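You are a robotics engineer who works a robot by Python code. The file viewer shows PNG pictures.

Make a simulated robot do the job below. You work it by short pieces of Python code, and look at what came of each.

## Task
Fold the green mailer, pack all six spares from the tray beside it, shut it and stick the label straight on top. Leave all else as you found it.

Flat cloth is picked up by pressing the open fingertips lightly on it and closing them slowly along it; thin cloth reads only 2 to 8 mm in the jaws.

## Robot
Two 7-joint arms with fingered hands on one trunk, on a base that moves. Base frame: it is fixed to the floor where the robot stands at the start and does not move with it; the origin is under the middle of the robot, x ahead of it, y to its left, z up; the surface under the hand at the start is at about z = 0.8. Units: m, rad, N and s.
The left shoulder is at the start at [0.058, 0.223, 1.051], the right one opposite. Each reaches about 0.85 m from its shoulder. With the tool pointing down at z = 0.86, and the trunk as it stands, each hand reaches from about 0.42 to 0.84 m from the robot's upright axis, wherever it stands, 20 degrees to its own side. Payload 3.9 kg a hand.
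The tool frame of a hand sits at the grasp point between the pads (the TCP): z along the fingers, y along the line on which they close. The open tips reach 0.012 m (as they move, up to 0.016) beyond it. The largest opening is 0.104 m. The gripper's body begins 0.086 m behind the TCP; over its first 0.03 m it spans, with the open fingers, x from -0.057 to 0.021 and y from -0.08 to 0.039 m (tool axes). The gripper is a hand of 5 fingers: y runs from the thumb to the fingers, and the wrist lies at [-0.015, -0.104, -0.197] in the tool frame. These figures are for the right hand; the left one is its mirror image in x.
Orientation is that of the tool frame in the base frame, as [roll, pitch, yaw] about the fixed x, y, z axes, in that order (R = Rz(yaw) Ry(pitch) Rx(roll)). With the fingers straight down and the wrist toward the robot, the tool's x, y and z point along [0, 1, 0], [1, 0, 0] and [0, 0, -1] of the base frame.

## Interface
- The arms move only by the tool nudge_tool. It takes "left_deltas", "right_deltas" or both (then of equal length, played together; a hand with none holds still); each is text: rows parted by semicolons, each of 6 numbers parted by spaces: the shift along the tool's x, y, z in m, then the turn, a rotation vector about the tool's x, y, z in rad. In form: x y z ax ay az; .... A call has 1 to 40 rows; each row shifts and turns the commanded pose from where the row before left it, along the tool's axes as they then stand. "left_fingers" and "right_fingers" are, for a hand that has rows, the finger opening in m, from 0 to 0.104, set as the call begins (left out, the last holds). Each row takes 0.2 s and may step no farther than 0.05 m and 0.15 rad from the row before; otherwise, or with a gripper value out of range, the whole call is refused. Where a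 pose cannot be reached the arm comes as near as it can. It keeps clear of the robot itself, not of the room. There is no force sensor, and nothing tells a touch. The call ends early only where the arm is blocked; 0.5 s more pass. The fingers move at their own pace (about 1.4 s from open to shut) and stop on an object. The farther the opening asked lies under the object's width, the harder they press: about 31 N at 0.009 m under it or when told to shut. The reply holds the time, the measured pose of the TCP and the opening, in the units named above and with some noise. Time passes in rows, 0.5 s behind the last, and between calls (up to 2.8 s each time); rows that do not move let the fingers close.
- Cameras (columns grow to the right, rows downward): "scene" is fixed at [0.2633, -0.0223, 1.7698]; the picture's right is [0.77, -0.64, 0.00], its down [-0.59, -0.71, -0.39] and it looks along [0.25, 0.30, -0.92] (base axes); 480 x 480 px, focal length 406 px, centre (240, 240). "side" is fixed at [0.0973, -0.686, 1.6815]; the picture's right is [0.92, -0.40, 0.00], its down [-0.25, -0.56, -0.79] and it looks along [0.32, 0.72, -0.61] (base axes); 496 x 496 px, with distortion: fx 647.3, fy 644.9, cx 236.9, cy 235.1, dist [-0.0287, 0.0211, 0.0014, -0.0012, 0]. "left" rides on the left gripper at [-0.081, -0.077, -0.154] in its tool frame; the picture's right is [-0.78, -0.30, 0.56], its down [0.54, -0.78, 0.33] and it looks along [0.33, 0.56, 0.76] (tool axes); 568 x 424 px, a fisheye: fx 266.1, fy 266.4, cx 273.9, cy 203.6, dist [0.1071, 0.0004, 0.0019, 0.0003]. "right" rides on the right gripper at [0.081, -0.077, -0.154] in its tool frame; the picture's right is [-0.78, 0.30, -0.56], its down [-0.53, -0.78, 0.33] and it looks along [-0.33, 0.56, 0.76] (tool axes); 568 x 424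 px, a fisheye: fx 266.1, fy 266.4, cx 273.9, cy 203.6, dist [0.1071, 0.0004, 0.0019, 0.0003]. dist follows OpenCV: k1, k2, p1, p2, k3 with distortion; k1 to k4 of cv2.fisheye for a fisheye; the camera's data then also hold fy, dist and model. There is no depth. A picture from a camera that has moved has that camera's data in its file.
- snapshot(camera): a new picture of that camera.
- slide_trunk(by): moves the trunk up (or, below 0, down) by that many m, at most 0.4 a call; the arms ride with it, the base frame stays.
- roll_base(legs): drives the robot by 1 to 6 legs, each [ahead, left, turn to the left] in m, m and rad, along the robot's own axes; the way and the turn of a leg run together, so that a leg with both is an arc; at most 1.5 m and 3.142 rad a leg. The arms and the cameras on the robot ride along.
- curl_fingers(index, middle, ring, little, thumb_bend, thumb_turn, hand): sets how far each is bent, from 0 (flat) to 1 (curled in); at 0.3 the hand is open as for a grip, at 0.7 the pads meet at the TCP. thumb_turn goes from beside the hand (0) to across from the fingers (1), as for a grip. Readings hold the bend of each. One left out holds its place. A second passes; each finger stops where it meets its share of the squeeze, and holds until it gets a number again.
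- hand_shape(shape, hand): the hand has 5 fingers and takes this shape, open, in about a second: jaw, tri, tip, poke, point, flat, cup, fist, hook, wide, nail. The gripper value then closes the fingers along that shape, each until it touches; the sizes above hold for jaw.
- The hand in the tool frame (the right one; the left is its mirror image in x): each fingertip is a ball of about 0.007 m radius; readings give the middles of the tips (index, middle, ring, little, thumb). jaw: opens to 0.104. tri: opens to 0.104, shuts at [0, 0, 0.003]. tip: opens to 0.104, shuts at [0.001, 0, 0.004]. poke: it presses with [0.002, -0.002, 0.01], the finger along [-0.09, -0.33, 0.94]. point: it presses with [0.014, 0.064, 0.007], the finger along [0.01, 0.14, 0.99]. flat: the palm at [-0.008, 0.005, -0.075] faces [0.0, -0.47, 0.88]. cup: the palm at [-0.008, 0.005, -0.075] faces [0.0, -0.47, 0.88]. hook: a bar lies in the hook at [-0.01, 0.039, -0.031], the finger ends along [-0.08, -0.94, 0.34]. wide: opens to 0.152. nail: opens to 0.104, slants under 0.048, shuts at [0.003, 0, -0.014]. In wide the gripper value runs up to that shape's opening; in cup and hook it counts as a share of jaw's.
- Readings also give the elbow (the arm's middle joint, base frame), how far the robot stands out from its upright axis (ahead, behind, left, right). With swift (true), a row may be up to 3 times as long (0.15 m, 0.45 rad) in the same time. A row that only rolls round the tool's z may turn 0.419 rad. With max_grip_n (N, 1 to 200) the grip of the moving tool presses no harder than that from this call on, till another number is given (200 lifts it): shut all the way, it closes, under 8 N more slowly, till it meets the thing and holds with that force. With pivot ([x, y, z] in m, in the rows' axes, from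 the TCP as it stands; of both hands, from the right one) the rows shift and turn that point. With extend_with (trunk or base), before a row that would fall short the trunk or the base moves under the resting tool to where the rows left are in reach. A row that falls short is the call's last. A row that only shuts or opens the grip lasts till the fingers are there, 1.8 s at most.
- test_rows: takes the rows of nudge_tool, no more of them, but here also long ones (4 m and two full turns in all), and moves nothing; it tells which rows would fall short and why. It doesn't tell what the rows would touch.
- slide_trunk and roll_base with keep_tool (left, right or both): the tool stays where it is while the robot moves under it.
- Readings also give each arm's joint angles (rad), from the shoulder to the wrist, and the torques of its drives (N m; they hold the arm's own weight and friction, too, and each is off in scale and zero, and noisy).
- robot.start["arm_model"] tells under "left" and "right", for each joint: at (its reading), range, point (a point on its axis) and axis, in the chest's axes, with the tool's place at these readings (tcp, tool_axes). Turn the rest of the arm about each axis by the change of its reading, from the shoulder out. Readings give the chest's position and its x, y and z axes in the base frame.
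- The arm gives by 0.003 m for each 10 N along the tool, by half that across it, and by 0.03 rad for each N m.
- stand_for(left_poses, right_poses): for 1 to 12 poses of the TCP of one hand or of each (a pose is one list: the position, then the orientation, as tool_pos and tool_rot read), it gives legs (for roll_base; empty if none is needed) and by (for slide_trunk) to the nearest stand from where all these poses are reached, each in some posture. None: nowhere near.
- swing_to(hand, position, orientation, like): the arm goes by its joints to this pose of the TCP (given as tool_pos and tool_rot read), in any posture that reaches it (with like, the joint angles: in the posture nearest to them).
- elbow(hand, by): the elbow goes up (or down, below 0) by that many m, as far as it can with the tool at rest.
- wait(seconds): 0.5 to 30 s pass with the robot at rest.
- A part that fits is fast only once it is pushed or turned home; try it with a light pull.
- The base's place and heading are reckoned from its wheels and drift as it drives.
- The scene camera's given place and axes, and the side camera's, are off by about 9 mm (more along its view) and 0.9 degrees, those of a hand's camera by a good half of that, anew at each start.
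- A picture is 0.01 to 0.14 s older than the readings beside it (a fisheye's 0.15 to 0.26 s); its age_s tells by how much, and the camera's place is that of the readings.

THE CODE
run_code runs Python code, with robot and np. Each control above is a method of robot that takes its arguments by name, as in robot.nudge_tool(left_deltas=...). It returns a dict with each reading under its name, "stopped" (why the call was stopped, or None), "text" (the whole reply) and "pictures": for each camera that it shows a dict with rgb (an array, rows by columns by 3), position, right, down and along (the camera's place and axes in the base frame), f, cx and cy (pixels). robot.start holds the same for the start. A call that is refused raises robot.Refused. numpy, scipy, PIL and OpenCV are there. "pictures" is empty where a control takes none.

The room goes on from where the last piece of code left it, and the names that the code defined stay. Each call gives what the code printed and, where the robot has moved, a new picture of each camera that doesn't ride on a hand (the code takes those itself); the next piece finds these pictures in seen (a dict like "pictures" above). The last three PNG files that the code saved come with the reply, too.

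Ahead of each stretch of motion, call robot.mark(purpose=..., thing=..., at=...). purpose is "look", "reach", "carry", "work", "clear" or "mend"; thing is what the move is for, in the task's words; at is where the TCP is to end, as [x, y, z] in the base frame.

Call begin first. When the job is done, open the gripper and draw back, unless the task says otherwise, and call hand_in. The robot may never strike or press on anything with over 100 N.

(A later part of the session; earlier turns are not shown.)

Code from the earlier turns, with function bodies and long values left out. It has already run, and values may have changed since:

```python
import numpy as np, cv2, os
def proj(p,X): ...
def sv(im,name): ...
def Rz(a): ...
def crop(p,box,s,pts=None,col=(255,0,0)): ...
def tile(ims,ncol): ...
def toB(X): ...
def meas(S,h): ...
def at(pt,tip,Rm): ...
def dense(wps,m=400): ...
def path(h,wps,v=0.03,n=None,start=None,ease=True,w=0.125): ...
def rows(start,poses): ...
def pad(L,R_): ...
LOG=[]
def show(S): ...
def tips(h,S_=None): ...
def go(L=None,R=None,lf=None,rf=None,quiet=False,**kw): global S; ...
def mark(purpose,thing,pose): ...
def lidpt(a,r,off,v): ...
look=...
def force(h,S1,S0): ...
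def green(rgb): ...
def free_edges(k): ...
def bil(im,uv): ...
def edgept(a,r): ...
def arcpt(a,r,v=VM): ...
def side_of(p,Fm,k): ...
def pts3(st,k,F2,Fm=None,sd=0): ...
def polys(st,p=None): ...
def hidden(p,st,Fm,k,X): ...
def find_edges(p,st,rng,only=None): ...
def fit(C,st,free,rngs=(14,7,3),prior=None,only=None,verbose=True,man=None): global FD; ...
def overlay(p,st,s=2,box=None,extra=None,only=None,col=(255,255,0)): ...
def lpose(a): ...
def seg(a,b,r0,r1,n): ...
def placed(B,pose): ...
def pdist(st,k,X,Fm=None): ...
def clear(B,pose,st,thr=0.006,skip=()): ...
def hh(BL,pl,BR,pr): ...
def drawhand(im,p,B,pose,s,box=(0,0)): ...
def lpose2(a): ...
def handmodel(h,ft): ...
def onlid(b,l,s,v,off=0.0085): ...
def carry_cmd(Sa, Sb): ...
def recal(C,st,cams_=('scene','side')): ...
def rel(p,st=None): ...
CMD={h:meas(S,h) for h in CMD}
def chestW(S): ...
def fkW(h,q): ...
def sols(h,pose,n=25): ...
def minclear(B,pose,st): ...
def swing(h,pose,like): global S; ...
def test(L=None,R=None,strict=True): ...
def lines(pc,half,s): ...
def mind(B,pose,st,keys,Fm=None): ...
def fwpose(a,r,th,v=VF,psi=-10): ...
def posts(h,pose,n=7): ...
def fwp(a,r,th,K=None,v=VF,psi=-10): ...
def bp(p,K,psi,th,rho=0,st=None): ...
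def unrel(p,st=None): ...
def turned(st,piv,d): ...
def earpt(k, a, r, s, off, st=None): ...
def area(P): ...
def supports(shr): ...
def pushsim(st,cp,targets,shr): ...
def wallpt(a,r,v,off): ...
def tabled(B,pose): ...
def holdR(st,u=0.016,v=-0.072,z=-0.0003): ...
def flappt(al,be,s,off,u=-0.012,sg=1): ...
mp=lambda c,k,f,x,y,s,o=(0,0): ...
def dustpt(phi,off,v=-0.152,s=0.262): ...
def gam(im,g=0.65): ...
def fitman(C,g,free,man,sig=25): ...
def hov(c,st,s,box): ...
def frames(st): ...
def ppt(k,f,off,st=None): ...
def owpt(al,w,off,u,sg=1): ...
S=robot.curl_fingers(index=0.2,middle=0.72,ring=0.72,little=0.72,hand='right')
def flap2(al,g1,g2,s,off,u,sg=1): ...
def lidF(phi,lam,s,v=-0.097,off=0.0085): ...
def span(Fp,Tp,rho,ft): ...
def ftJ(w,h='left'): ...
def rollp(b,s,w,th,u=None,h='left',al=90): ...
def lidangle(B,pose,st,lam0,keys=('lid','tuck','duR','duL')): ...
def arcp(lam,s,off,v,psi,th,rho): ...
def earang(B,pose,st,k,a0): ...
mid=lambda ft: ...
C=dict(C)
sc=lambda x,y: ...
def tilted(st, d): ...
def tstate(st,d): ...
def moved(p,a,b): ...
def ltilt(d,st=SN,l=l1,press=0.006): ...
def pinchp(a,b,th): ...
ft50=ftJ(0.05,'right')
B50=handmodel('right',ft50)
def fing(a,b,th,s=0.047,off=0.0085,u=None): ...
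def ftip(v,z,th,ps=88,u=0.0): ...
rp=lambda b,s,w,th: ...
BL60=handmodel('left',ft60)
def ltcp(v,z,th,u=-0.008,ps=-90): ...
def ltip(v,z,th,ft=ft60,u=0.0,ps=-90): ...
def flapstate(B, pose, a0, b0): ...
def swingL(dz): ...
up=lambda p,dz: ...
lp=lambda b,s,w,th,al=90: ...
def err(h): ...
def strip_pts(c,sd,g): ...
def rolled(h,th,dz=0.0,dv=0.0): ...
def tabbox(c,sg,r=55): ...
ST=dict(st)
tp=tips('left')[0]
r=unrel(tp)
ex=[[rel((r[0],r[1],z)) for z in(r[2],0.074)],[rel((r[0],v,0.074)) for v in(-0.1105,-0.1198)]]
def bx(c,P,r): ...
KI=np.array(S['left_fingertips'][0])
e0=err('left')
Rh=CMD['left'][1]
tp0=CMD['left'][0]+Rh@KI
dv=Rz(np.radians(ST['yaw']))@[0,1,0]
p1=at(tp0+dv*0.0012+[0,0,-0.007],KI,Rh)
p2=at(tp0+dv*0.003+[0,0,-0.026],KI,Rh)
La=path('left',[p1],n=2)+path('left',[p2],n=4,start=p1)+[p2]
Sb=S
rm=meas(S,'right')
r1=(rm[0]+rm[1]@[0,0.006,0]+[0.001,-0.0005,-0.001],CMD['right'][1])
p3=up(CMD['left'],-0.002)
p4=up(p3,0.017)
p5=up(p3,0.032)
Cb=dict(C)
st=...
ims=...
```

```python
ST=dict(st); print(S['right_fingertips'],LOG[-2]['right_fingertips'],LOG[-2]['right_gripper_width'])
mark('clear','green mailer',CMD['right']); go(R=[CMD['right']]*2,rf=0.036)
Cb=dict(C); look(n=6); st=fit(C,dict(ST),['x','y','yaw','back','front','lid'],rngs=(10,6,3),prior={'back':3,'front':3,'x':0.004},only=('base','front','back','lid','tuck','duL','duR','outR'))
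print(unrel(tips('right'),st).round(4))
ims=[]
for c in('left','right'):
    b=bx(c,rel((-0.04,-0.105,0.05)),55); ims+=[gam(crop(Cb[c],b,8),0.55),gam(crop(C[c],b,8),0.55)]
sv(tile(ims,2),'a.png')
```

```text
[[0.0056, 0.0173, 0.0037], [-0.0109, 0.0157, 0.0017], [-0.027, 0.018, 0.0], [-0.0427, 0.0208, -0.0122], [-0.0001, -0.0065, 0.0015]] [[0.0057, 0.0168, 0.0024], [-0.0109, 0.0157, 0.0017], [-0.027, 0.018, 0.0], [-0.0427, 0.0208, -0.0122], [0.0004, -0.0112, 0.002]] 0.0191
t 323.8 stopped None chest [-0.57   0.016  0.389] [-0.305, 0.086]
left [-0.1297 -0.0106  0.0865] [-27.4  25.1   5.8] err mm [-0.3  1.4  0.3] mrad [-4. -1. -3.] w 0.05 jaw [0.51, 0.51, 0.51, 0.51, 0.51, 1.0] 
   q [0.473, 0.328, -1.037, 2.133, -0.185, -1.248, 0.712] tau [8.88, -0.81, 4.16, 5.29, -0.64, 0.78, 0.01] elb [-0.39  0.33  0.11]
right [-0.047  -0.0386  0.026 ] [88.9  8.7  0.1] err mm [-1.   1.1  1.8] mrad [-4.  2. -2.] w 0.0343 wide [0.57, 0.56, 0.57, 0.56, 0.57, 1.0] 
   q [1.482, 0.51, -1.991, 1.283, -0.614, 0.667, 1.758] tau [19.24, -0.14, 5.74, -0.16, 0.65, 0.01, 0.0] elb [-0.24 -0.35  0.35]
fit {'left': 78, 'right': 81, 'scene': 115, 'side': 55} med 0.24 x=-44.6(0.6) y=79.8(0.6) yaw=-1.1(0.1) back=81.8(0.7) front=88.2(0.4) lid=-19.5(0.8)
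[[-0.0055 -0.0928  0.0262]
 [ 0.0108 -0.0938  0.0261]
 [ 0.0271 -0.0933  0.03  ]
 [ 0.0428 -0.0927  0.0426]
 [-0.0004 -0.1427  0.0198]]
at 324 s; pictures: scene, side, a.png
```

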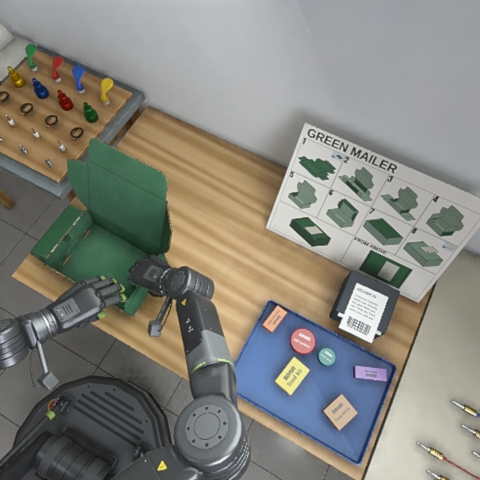

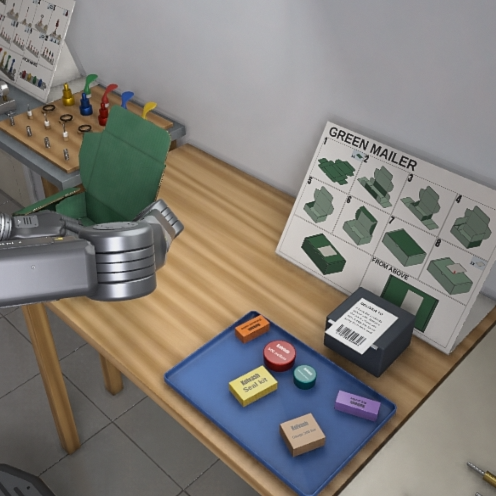

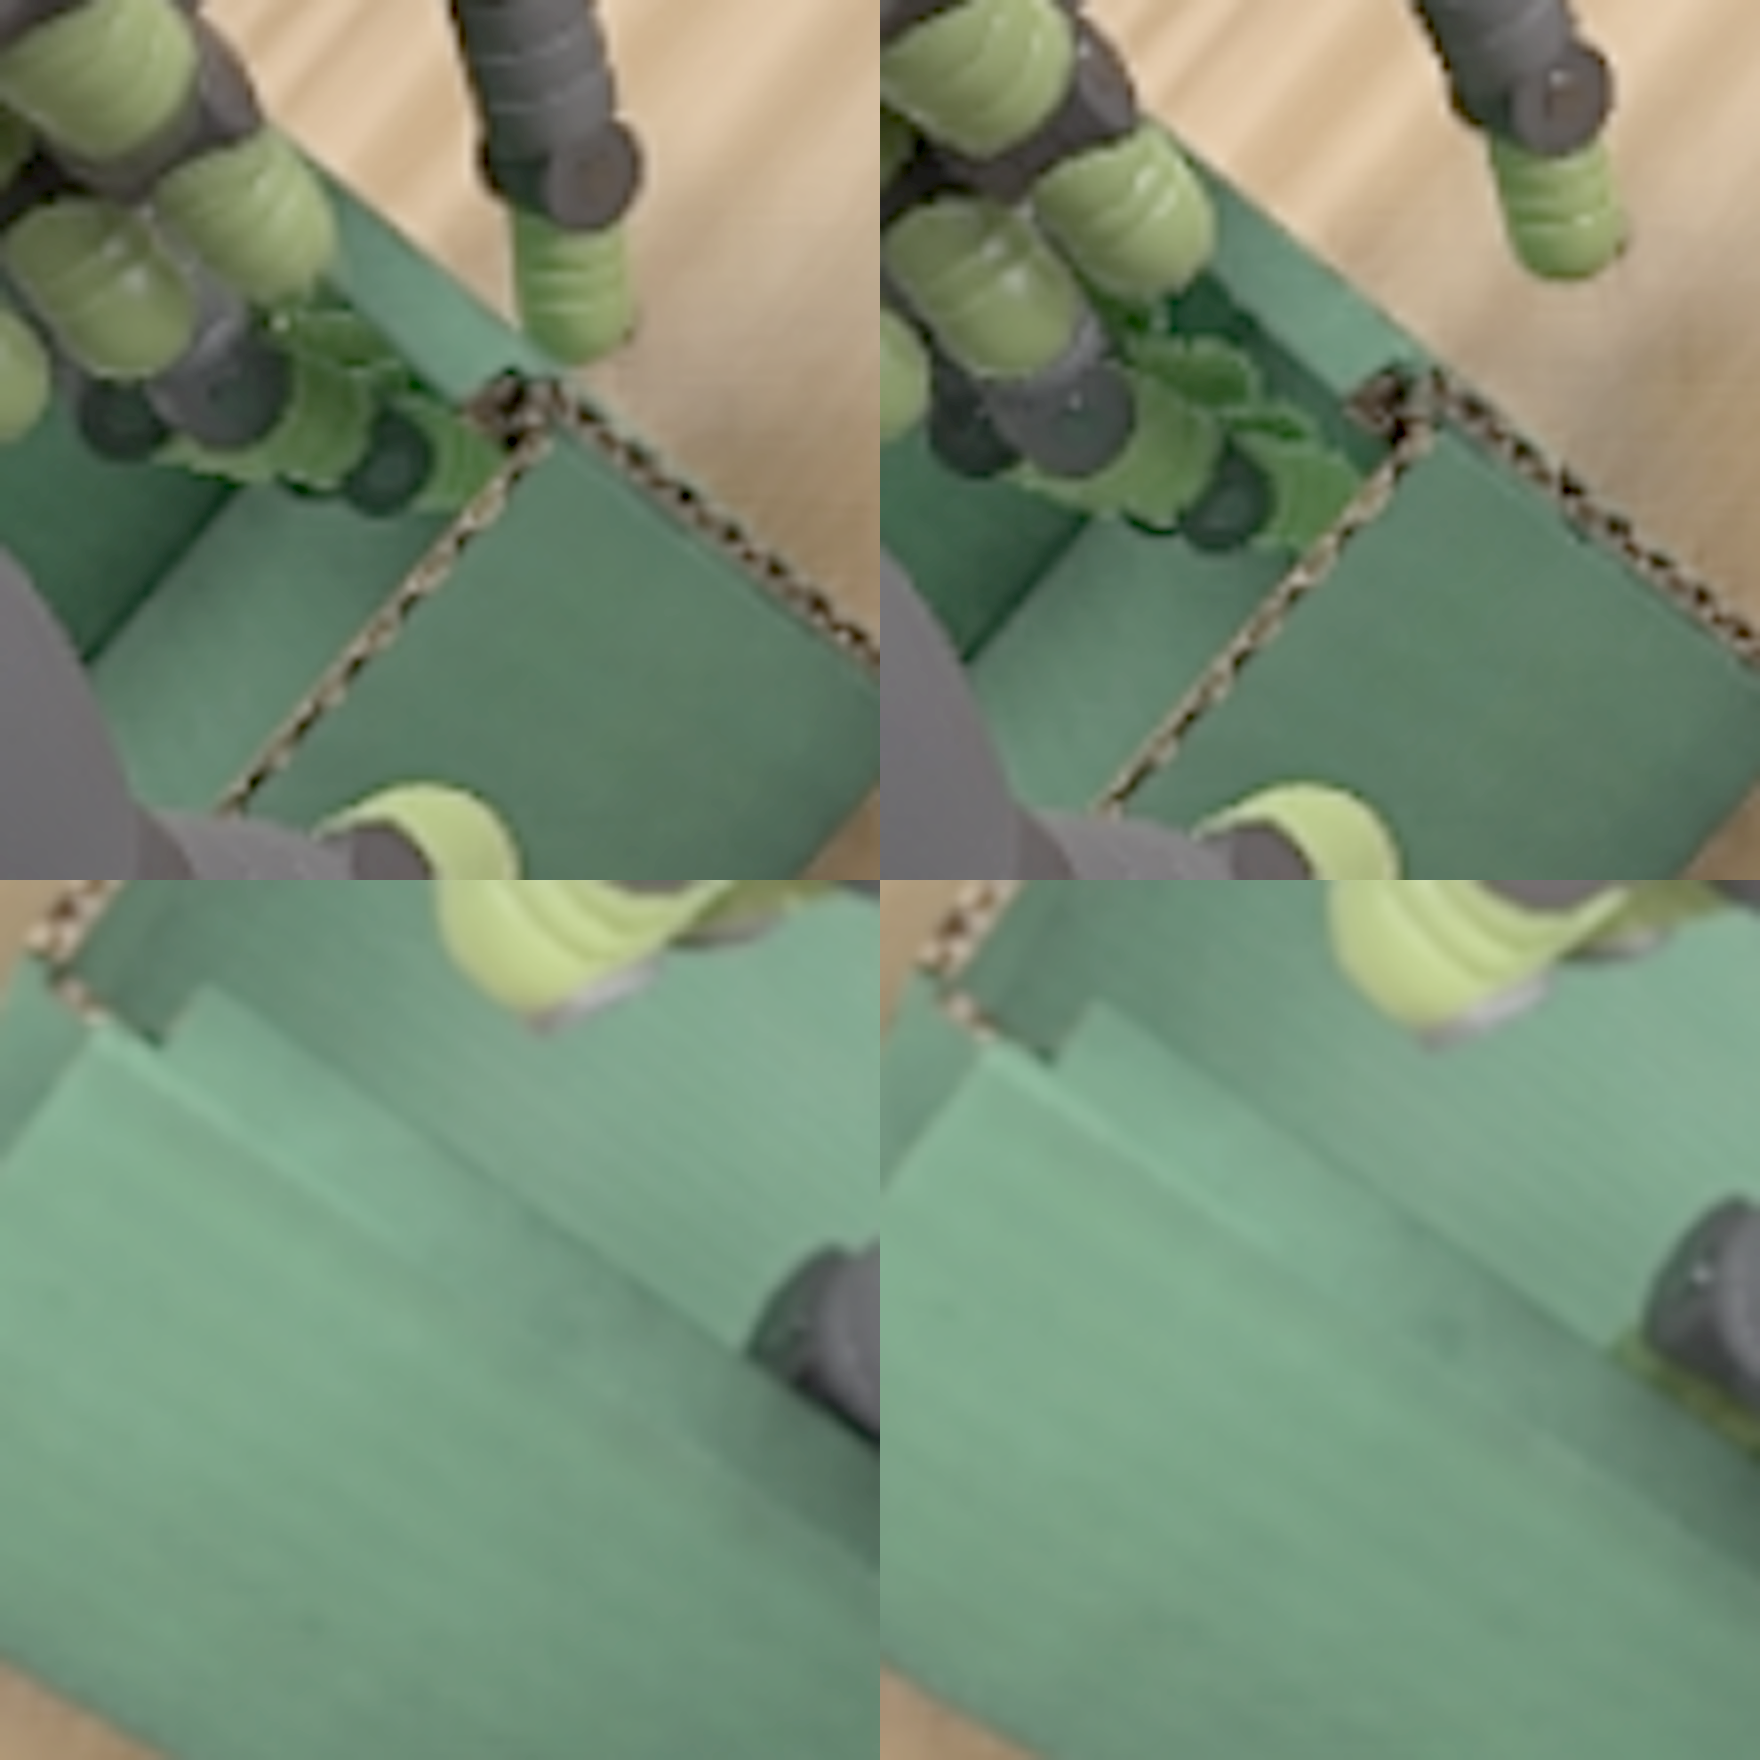

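```python
ST=dict(st,x=-0.0425,front=85.3,back=84.7,outL=46,topL=54,inL=60,feL=84,beL=84)
c0=CMD['right']; r1=(c0[0]+[0.0,0.0035,0.0],c0[1]); r2=up(r1,-0.003)
La=path('left',[ltcp(-0.05,0.125,23,-0.07,-36),ltcp(0.05,0.138,20,-0.04,-62),ltcp(0.135,0.13,25,-0.015,-85),ltip(0.132,0.125,30),ltip(0.128,0.104,32)],v=0.04)
print(len(La),[clear(BL60,p,ST,0.008) for p in La])
Ra=[r1]*6+[r2]
test(L=La,R=Ra); mark('reach','green mailer',La[-1]); go(L=La,R=Ra,lf=0.06,rf=0.0,max_grip_n=14); print(np.array(S['right_fingertips'])[:,1])
look(n=6); st=fit(C,dict(ST),['x','y','yaw','back','front','lid','feL','beL'],rngs=(10,6,3),prior={'back':3,'front':3,'x':0.004,'feL':5,'beL':5},only=('base','front','back','lid','tuck','duL','duR','outR','feL','beL'))
print(unrel(tips('left'),st).round(4),unrel(tips('right'),st).round(4))
sv(tile([gam(crop(C['left'],(170,100,420,350),4),0.6),hov('left',st,4,(170,100,420,350))],2),'a.png'); sv(tile([gam(crop(C['right'],(200,20,400,220),5),0.6),hov('right',st,5,(200,20,400,220))],2),'b.png')
sv(tile([hov('side',st,5,(0,130,190,300)),hov('scene',st,5,(10,170,200,340))],2),'c.png')
```

```text
13 [[], [], [], [], [], [], [], [], [], [], [], [], []]
t 326.9 stopped None chest [-0.569  0.016  0.389] [-0.305, 0.086]
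left [-0.0523  0.2419  0.0879] [-91.3  32.1   0.5] err mm [-1.8  0.4  0.1] mrad [-1. -7. -0.] w 0.0598 jaw [0.47, 0.47, 0.47, 0.47, 0.47, 1.0] 
   q [0.864, 0.723, -0.759, 1.037, 2.196, -1.475, -1.6] tau [13.71, 6.51, 5.43, 3.83, 1.06, 0.03, 0.05] elb [-0.34  0.44  0.23]
right [-0.0477 -0.0341  0.0243] [89.1  8.6  0.1] err mm [-1.7  2.1  3.1] mrad [-7.  1.  1.] w 0.0039 wide [0.69, 0.7, 0.7, 0.71, 0.67, 1.0] 
   q [1.482, 0.504, -1.993, 1.286, -0.616, 0.66, 1.761] tau [17.18, -0.18, 4.5, -0.64, 0.25, 0.02, 0.01] elb [-0.24 -0.35  0.34]
[ 0.0092  0.0073  0.0051  0.0049 -0.011 ]
fit {'left': 74, 'right': 16, 'scene': 35, 'side': 1} med 0.17 x=-29.5(1.0) y=74.0(0.7) yaw=-8.3(0.5) back=85.7(1.0) front=87.0(0.4) lid=-23.9(1.3) feL=80.2(2.7) beL=84.0(5.0)
[[-0.0482  0.1286  0.1029]
 [-0.0321  0.1313  0.1046]
 [-0.0148  0.1355  0.1076]
 [-0.0017  0.1415  0.1203]
 [-0.0509  0.1931  0.0655]] [[-0.0107 -0.1009  0.0214]
 [ 0.0074 -0.1006  0.0223]
 [ 0.0238 -0.101   0.0239]
 [ 0.04   -0.1011  0.0371]
 [-0.0019 -0.1201  0.0196]]
at 327 s; pictures: scene, side, a.png, b.png, c.png
```

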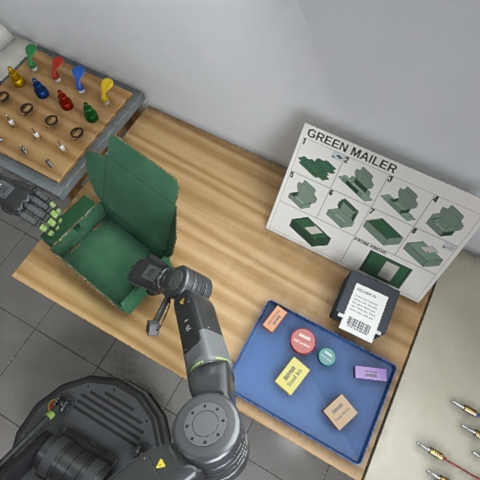

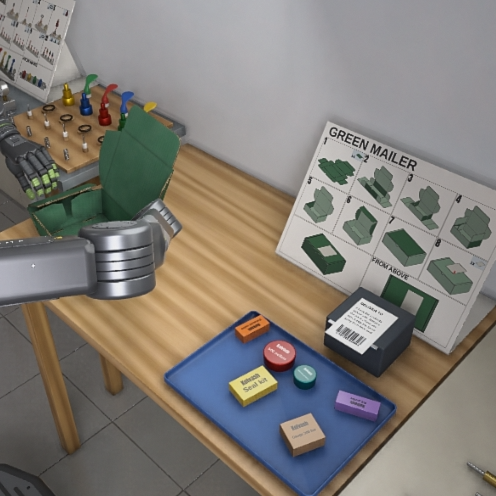

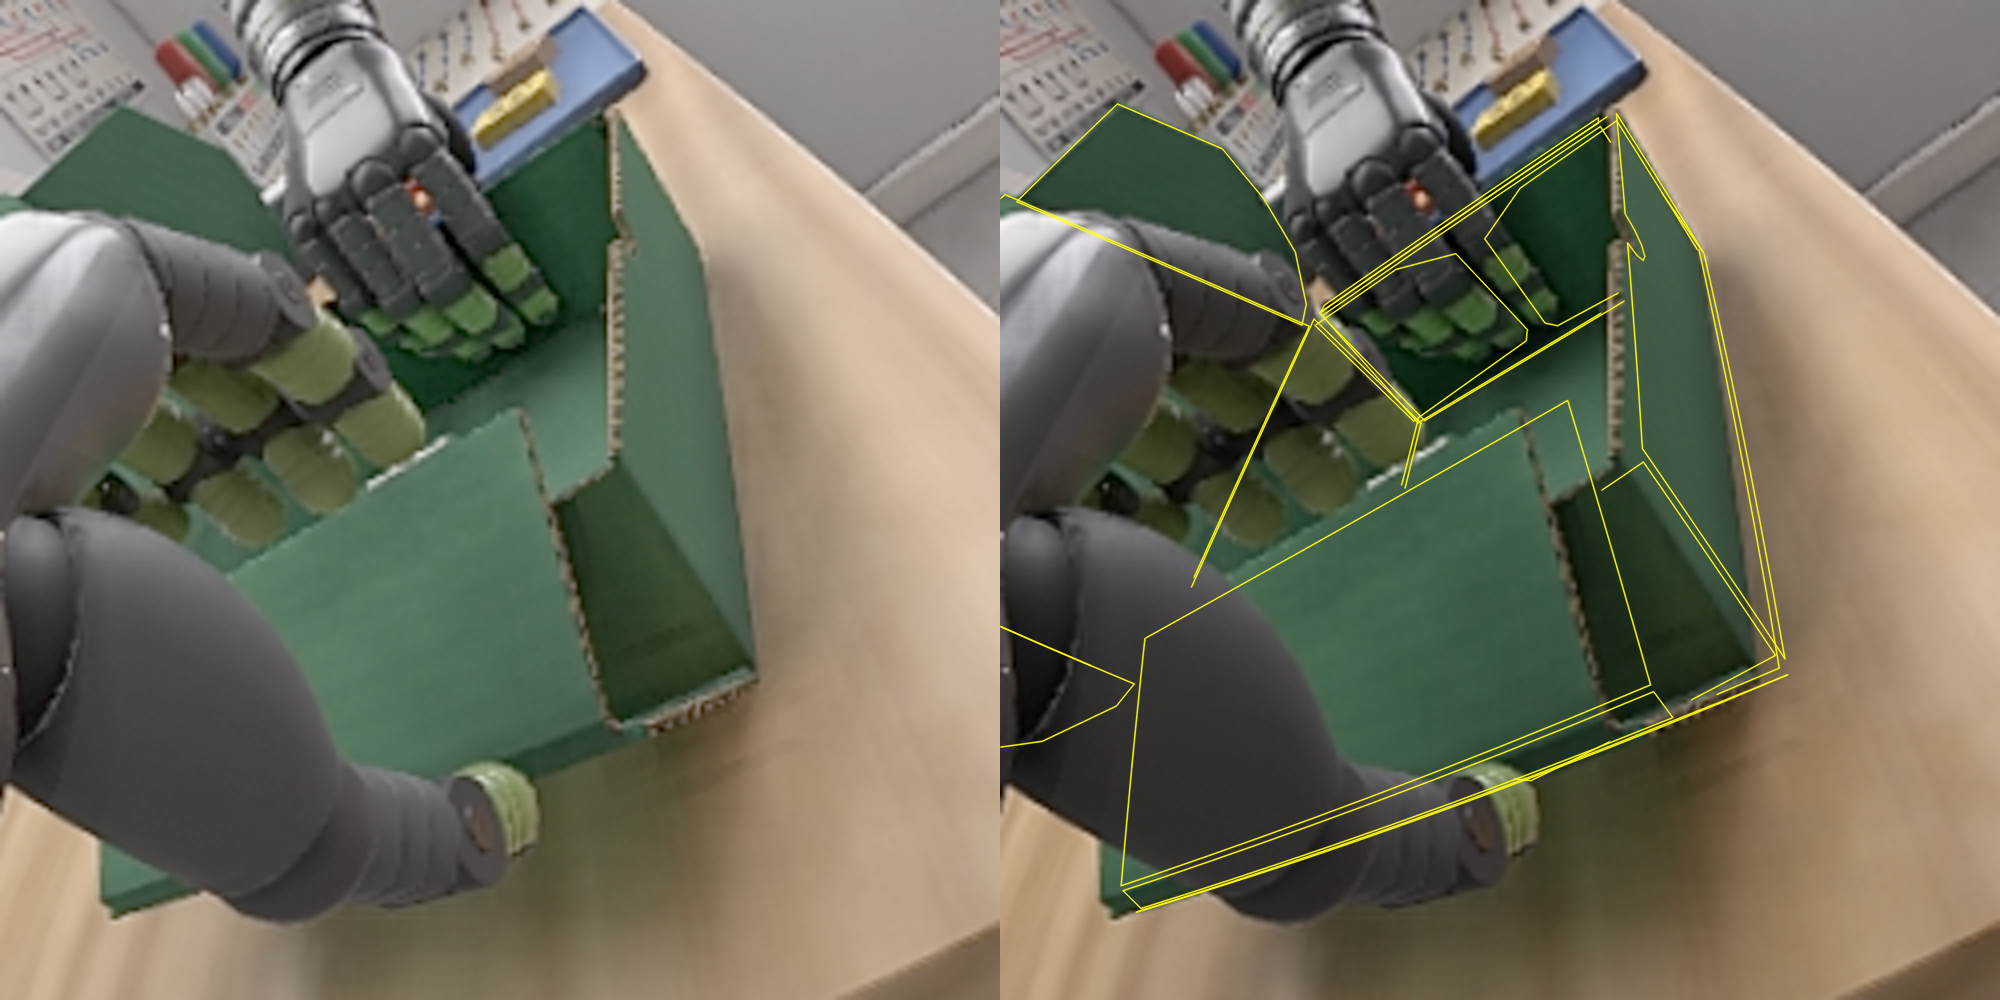

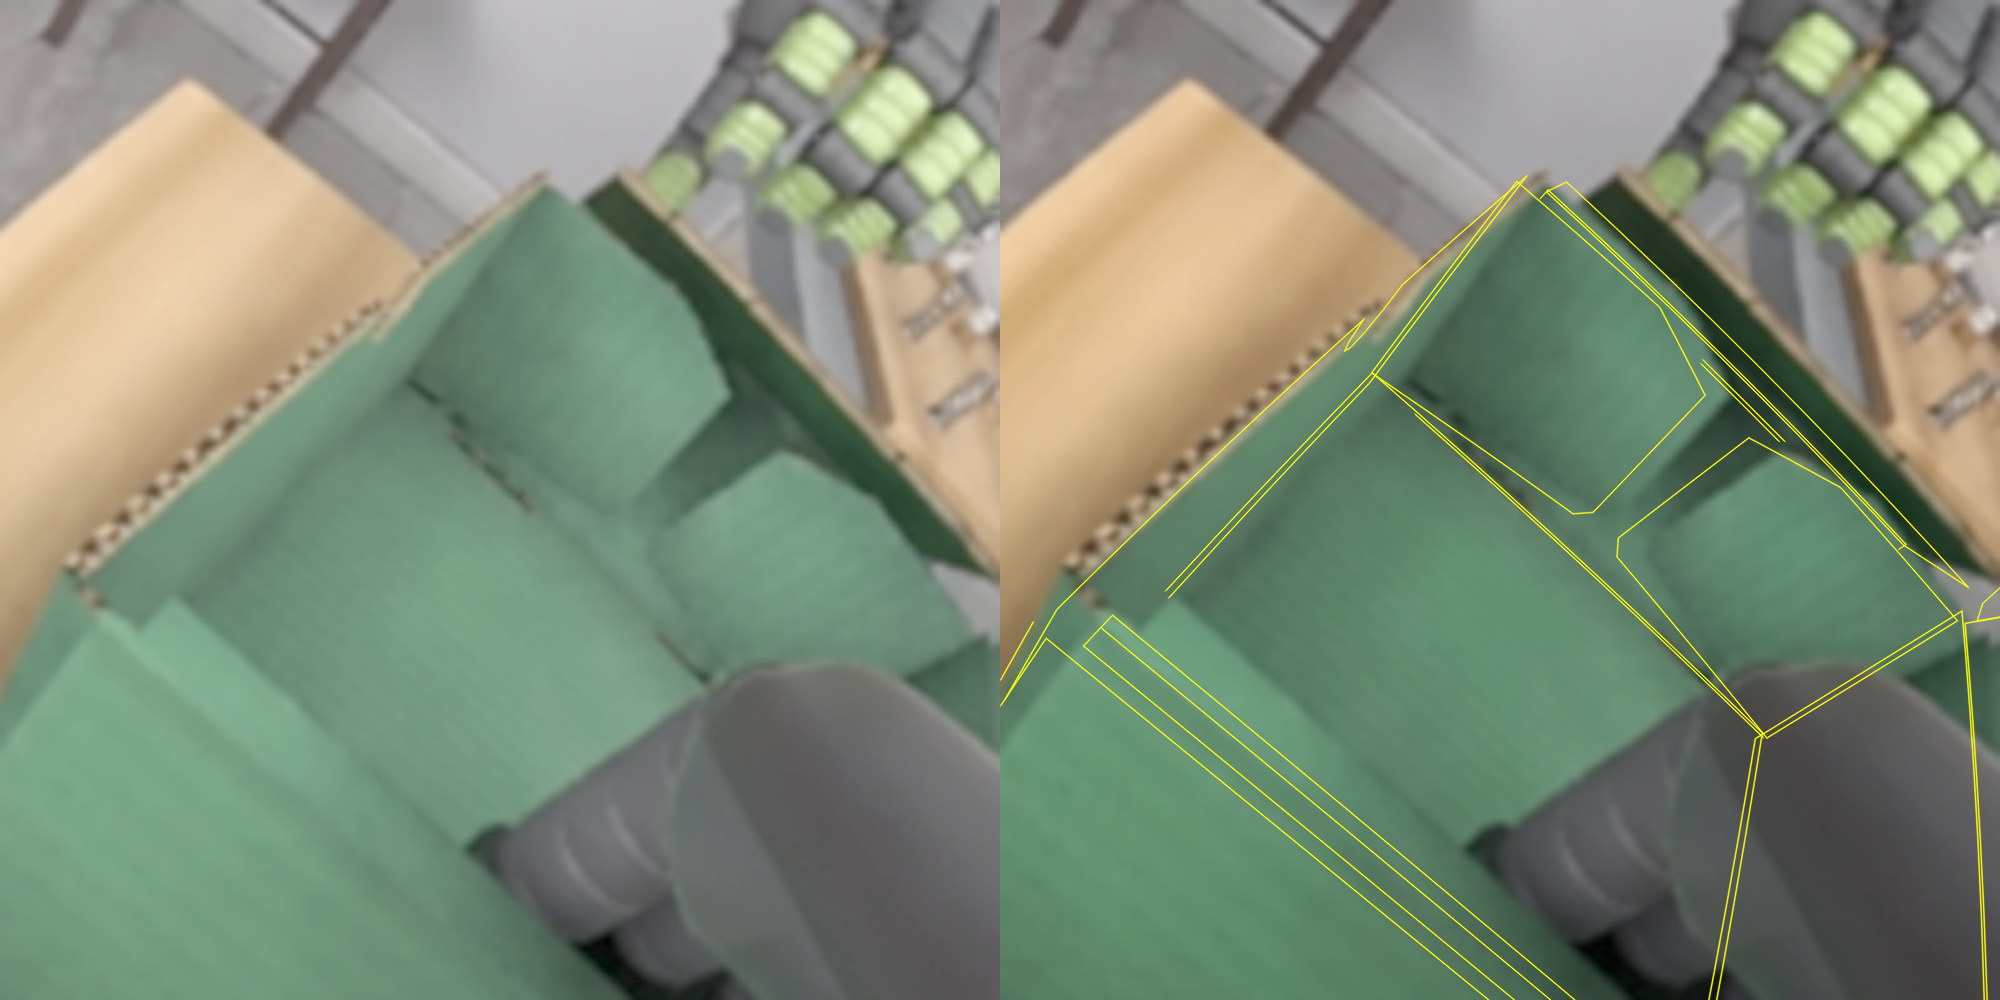

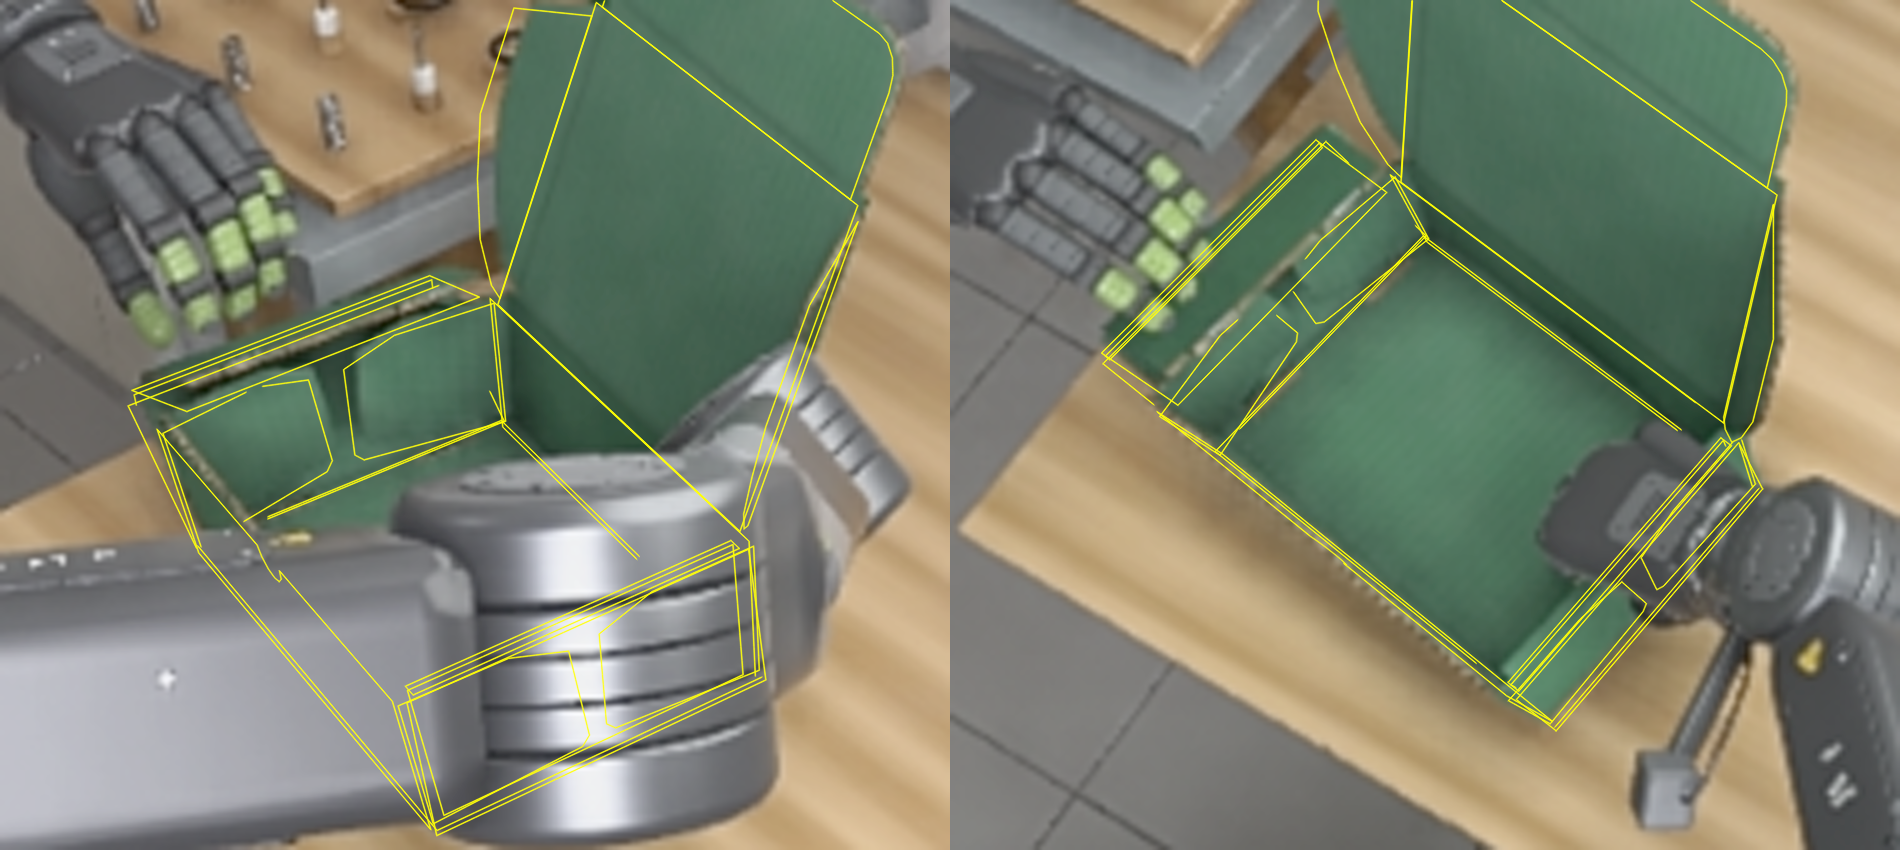

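```python
st=fit(C,dict(st,x=-0.0255,y=0.078,yaw=-9.8,front=85,back=85,lid=-20,feL=84,beL=84),['x','y','yaw','z','rol','pit','back','front','lid','feL','beL'],rngs=(12,8,5,3),prior={'back':2,'front':2,'feL':5,'beL':5,'rol':1.5,'pit':1.5,'z':0.003},only=('base','front','back','lid','tuck','duL','duR','outR','feL','beL'))
man=[mp('left','inL',(-0.0705,0.266),520,410,4,(170,100)),mp('left','outL',(-0.0775,0.19),652,735,4,(170,100)),mp('right','inL',(-0.0705,0.266),622,175,5,(200,20)),mp('scene','outL',(-0.0775,0.19),1103-950,335,5,(10,170)),mp('scene','outL',(0.0775,0.19),1322-950,127,5,(10,170))]
g=fitman(C,dict(st,outL=45,topL=52,inL=56),['outL','topL','inL'],man,sig=10)
print(flap2(g['outL'],g['topL'],g['inL'],0.0693,0,0,1).round(4),flap2(g['outL'],g['topL'],g['inL'],0.052,0.0085,0,1).round(4),unrel(tips('left'),g).round(4),unrel(tips('right'),g).round(4))
sv(tile([hov('left',g,4,(170,100,420,350)),hov('right',g,5,(200,20,400,220))],2),'a.png')
sv(tile([hov('side',g,5,(0,130,190,300)),hov('scene',g,5,(10,170,200,340))],2),'c.png')
```

```text
fit {'left': 86, 'right': 84, 'scene': 132, 'side': 60} med 0.26 x=-25.9(0.7) y=75.5(0.6) yaw=-9.8(0.1) z=-2.4(0.6) rol=-0.1(0.1) pit=-1.1(0.3) back=83.0(0.5) front=86.4(0.4) lid=-20.9(0.7) feL=85.5(2.9) beL=80.8(3.4)
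[1.1 0.5 2.7 2.6 2.6] {'outL': 45.976, 'topL': 49.298, 'inL': 57.292}
[0.     0.1061 0.09  ] [0.     0.1253 0.0896] [[-0.0549  0.1252  0.1029]
 [-0.0389  0.1283  0.1046]
 [-0.0217  0.133   0.1076]
 [-0.0087  0.1393  0.1203]
 [-0.0593  0.1896  0.0655]] [[-0.0114 -0.1032  0.0214]
 [ 0.0067 -0.1025  0.0223]
 [ 0.0231 -0.1024  0.0239]
 [ 0.0393 -0.102   0.0371]
 [-0.0021 -0.1222  0.0196]]
at 327 s; pictures: a.png, c.png
```

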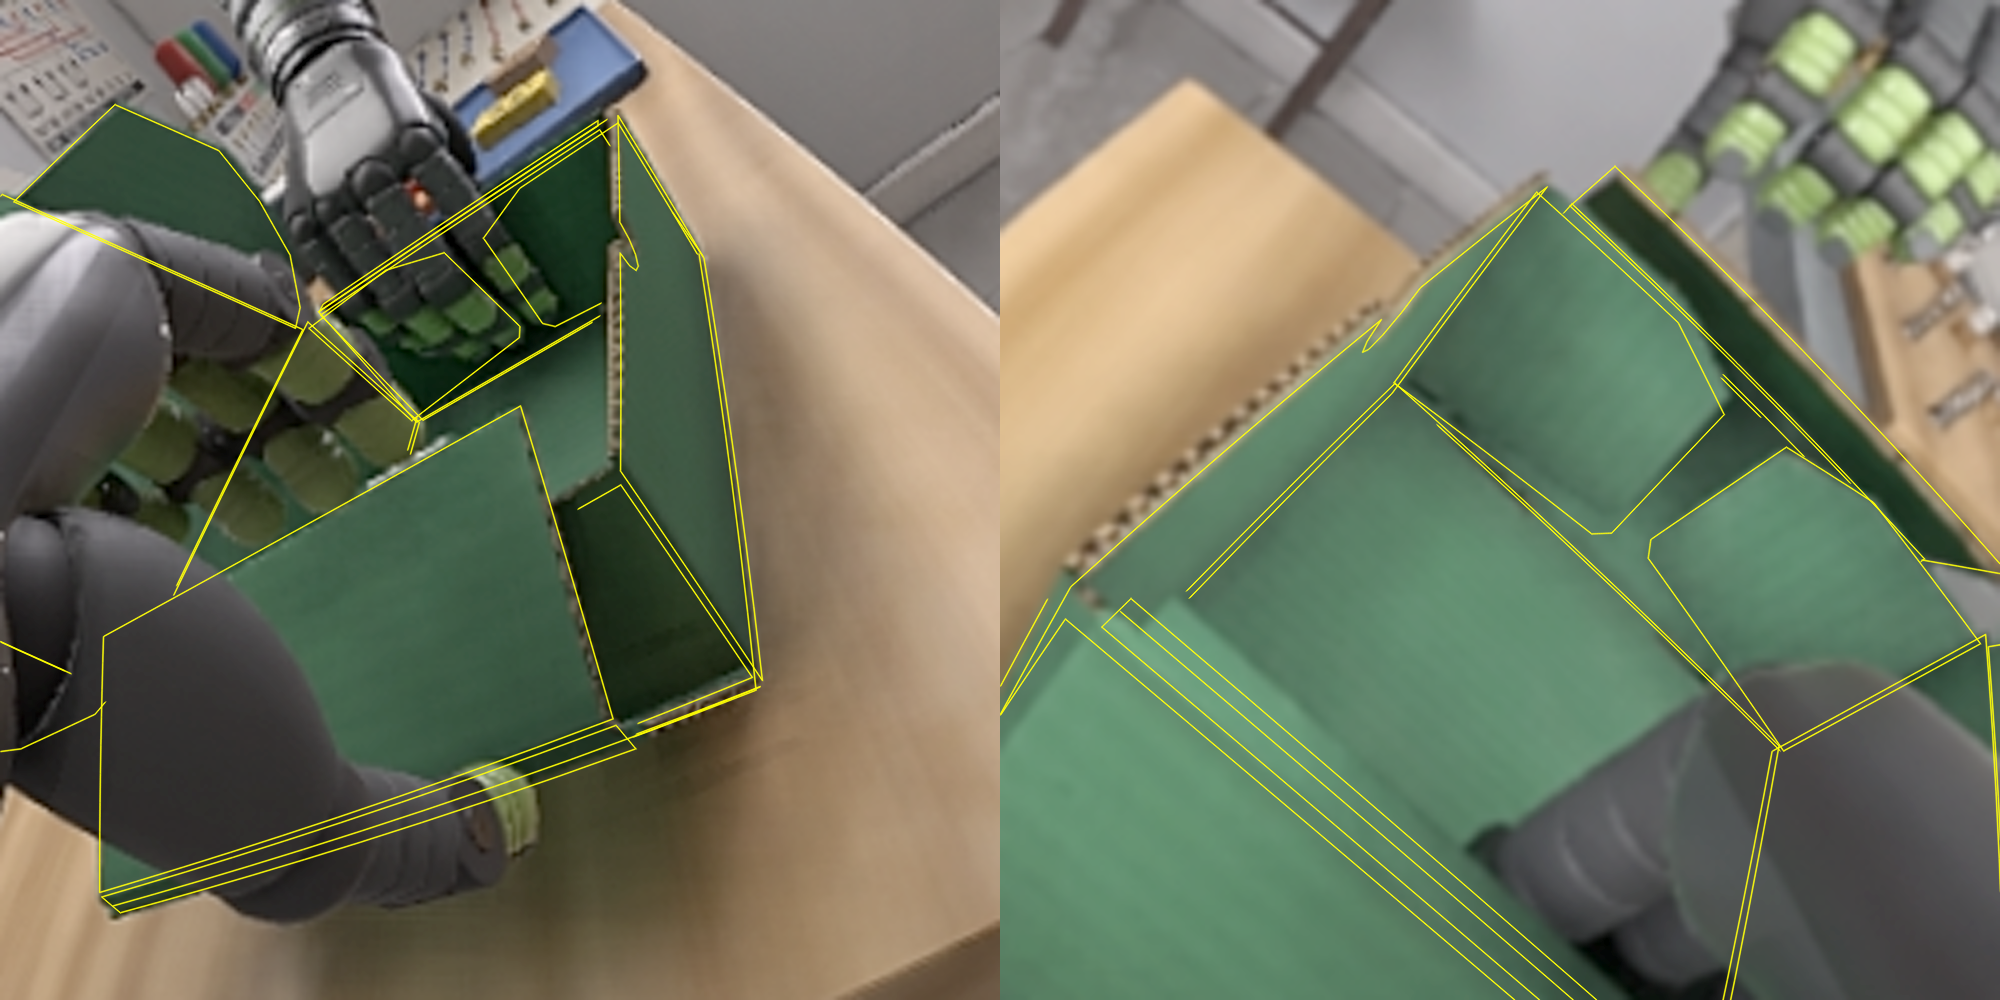

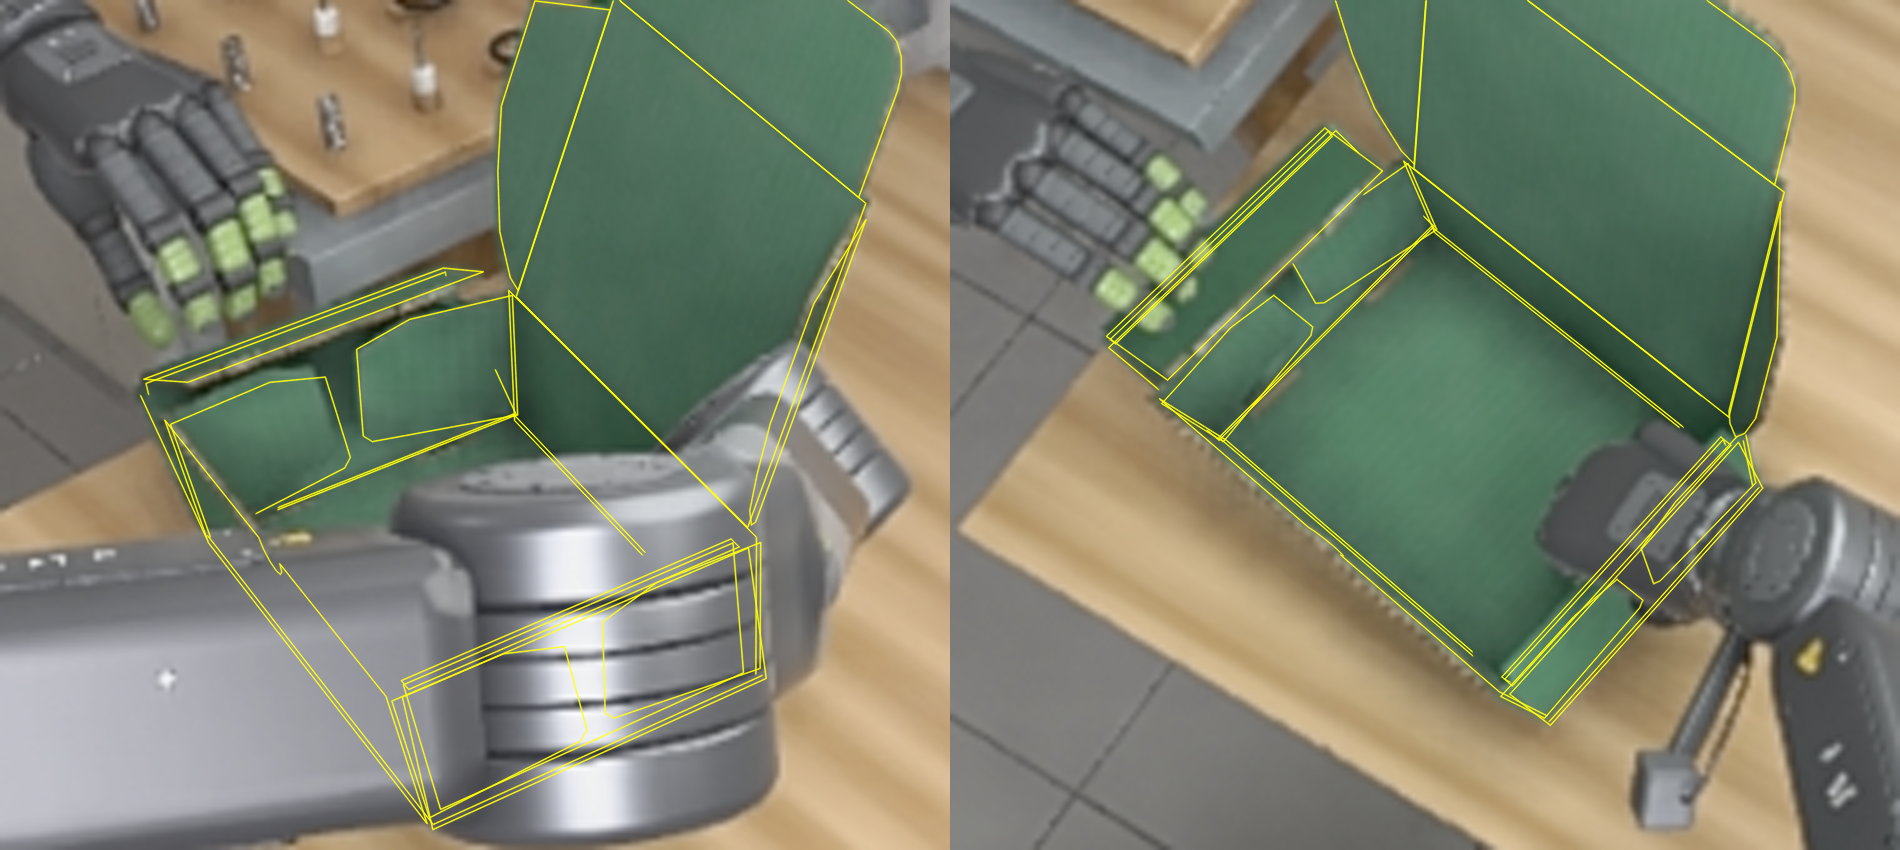

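```python
ST=dict(g,x=-0.0265,y=0.0765,z=-0.0012,pit=0,rol=0,front=85,back=84.6)
print([ (j['range']) for j in robot.start['arm_model']['right']['joints']] if 'joints' in robot.start['arm_model']['right'] else robot.start['arm_model']['right'].keys())
SL=dict(ST,outL=90,topL=85,inL=95); BLp=handmodel('left',ftJ(0.006))
for uL,ur,ps,th,rho in[(-0.04,0.045,60,22,0),(-0.04,0.05,50,22,0),(0.0,-0.058,25,25,-6),(0.0,-0.058,35,28,-6),(0.0,-0.058,45,30,-6),(0.008,-0.06,55,30,-6)]:
    pl=bp((uL,0.115,0.026),(0,0,0.003),-90,12); p=bp((ur,0.1115,0.080),ft50[0],ps,th,rho)
    print(uL,ur,ps,hh(BLp,pl,B50,p),[x for x in clear(B50,p,SL,0.006) if not x.startswith('index_tip')],clear(BLp,pl,SL,0.006,skip=('inL','outL','feL','beL')))
    c0=CMD['right']; Rt=path('right',[up(c0,0.085),up(p,0.04),p],v=0.045)
    print('   ',test(R=Rt,strict=False))
for uL in(-0.03,0.011):
    lp=lambda b,s,w,th,al=90:rollp(b,s,w,th,uL,'left',al)
    print(test(L=path('left',[ltip(0.124,0.088,31,u=uL),lp(112,.052,.06,26,72),lp(116,.052,.06,24,88),lp(142,.052,.047,21.5),bp((uL-0.011,0.115,0.026),(0,0,0.003),-90,12)],v=0.02),strict=False))
```

```text
dict_keys(['at', 'range', 'point', 'axis', 'slides', 'tcp', 'tool_axes'])
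-0.04 0.045 60 (0.018, 'palm', 'index') ['middle_tip/topL 3', 'middle_tip/inL 3', 'ring_tip/lid 5', 'little_tip/lid 3'] []
every row is in reach
    True
-0.04 0.05 50 (0.018, 'ring', 'thumb') ['middle_tip/topL 5', 'middle_tip/inL 5', 'ring_tip/lid 4', 'ring/lid 4', 'little_tip/lid 3'] []
every row is in reach
    True
0.0 -0.058 25 (0.016, 'palm', 'middle') [] []
every row is in reach
    True
0.0 -0.058 35 (0.012, 'index', 'ring') [] []
every row is in reach
    True
0.0 -0.058 45 (0.008, 'index', 'ring') ['thumb_tip/front 4'] []
every row is in reach
    True
0.008 -0.06 55 (0.012, 'index', 'ring') ['middle_tip/topL 6', 'middle_tip/inL 5', 'thumb_tip/front -2', 'thumb/front 5'] []
every row is in reach
    True
every row is in reach
True
left hand would fall short: row 4 (row 4: the arm is stretched; short by 0.006 m and 0.017 rad; another posture of the arm reaches the last pose; with extend_with the robot looks for a place from which the rows are in reach)
False
at 327 s; pictures: scene, side
```

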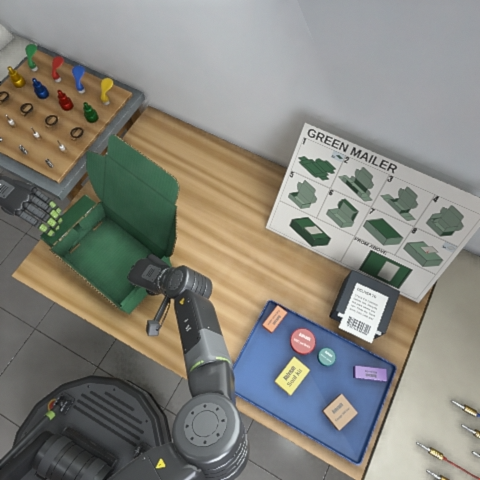

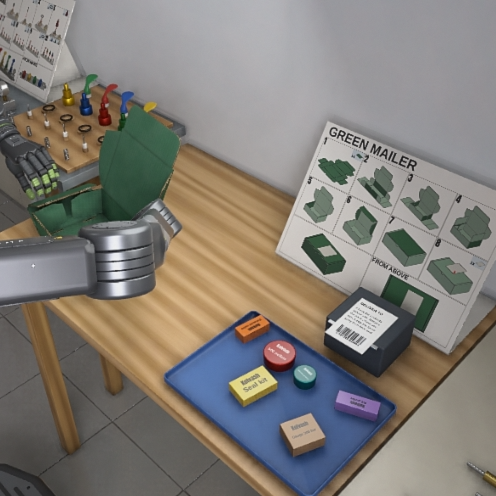

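```python
uL=-0.03; lp=lambda b,s,w,th,al=90:rollp(b,s,w,th,uL,'left',al)
def lq(al,b,s,w,th): return bp(flap2(al,.47*b,.53*b,s,0.0085,uL,1),ftJ(w)[1],-90,th)
La=path('left',[up(lq(46,107,.056,.062,31),0.004),lq(50,111,.056,.062,30),lq(62,110,.0545,.062,28),lq(75,109,.053,.062,26),lq(86,112,.0515,.062,24.5),lq(89,126,.0505,.062,23.5)],v=0.012)
Lb=path('left',[lp(134,.05,.052,22.5),lp(142,.05,.044,21.5)],n=3,start=La[-1])
Lc=path('left',[up(lp(154,.05,.032,19),0.001),up(lp(164,.05,.022,18),0.002)],n=4,start=Lb[-1])
pl=bp((uL-0.011,0.1155,0.0235),(0,0,0.003),-90,15); Ld=path('left',[pl],n=2,start=Lc[-1])+[pl]*2
print(len(La),unrel(La[-1][0]+La[-1][1]@ftJ(.062)[4]).round(4),unrel(Lb[-1][0]+Lb[-1][1]@ftJ(.044)[4]).round(4),unrel(Lc[-1][0]+Lc[-1][1]@ftJ(.022)[4]).round(4))
test(L=La+Lb+Lc+Ld); mark('work','green mailer',pl); S1=S
for Lx,w,gN in((La,0.062,14),(Lb,0.044,14),(Lc,0.022,14),(Ld,0.0,16)):
    go(L=Lx,lf=w,quiet=True,max_grip_n=gN); print(w,err('left').round(4),S['left_gripper_width'],S['left_bend'],force('left',S,S1),unrel(tips('left'))[[1,4]].round(4).tolist())
    if abs(err('left')[2])>0.006: break
show(S); print(np.array(S['left_fingertips'])[:,1])
look(n=5); st=fit(C,dict(ST,outL=90,topL=76,inL=104,feL=90,beL=90),['x','y','yaw','z','rol','pit','back','front','lid'],rngs=(10,6,3),prior={'back':3,'front':3,'x':0.003,'rol':2,'pit':2,'z':0.004},only=('base','front','back','lid','tuck','duL','duR','outL','outR'))
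print(unrel(tips('left'),st).round(4))
sv(tile([gam(crop(C['right'],tabbox('right',1),9),0.6),gam(crop(C['left'],tabbox('left',-1),9),0.42)],2),'b.png')
sv(tile([hov('right',st,4,(150,30,400,280)),hov('left',st,4,(130,50,380,300))],2),'a.png')
```

```text
10 [-0.041   0.1391  0.0238] [-0.041   0.1298  0.0176] [-0.041   0.1254  0.0175]
0.062 [-0.0012 -0.0007  0.0046] 0.0639 [0.45, 0.45, 0.46, 0.46, 0.46, 1.0] [ 1.6  1.3 -7. ] [[-0.031, 0.0653, 0.0588], [-0.0418, 0.1374, 0.0275]]
0.044 [ 0.0017 -0.0002  0.0108] 0.0606 [0.43, 0.43, 0.47, 0.49, 0.49, 1.0] [  2.   -1.2 -17.5] [[-0.0288, 0.0615, 0.0546], [-0.0395, 0.1304, 0.0267]]
t 330.6 stopped None chest [-0.571  0.016  0.387] [-0.305, 0.086]
left [-0.0476  0.1846  0.0418] [-100.1   23.     0.7] err mm [ 1.7 -0.2 10.8] mrad [-28.  -6.  -1.] w 0.0606 jaw [0.43, 0.43, 0.47, 0.49, 0.49, 1.0] 
   q [0.946, 0.571, -0.906, 0.96, 2.035, -1.466, -1.642] tau [8.85, 3.64, 0.57, 0.49, -2.11, 0.62, -0.14] elb [-0.3   0.4   0.23]
right [-0.0481 -0.0341  0.0243] [89.1  8.7  0.1] err mm [-2.2  2.1  3.1] mrad [-5.  1.  1.] w 0.0036 wide [0.69, 0.7, 0.71, 0.71, 0.67, 1.0] 
   q [1.478, 0.501, -1.991, 1.278, -0.614, 0.665, 1.759] tau [18.04, 0.04, 4.38, -0.24, 0.25, 0.1, 0.07] elb [-0.23 -0.35  0.34]
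[ 0.0415  0.0431  0.0382  0.037  -0.0312]
fit {'left': 57, 'right': 77, 'scene': 128, 'side': 68} med 0.24 x=-26.5(0.6) y=75.6(0.7) yaw=-9.8(0.1) z=-4.1(0.6) rol=-0.4(0.2) pit=-1.7(0.4) back=88.3(0.5) front=87.7(0.3) lid=-19.5(0.7)
[[-0.0459  0.064   0.0542]
 [-0.029   0.0624  0.0546]
 [-0.0125  0.0688  0.0576]
 [ 0.0028  0.0745  0.068 ]
 [-0.0396  0.1313  0.0267]]
at 331 s; pictures: scene, side, b.png, a.png
```

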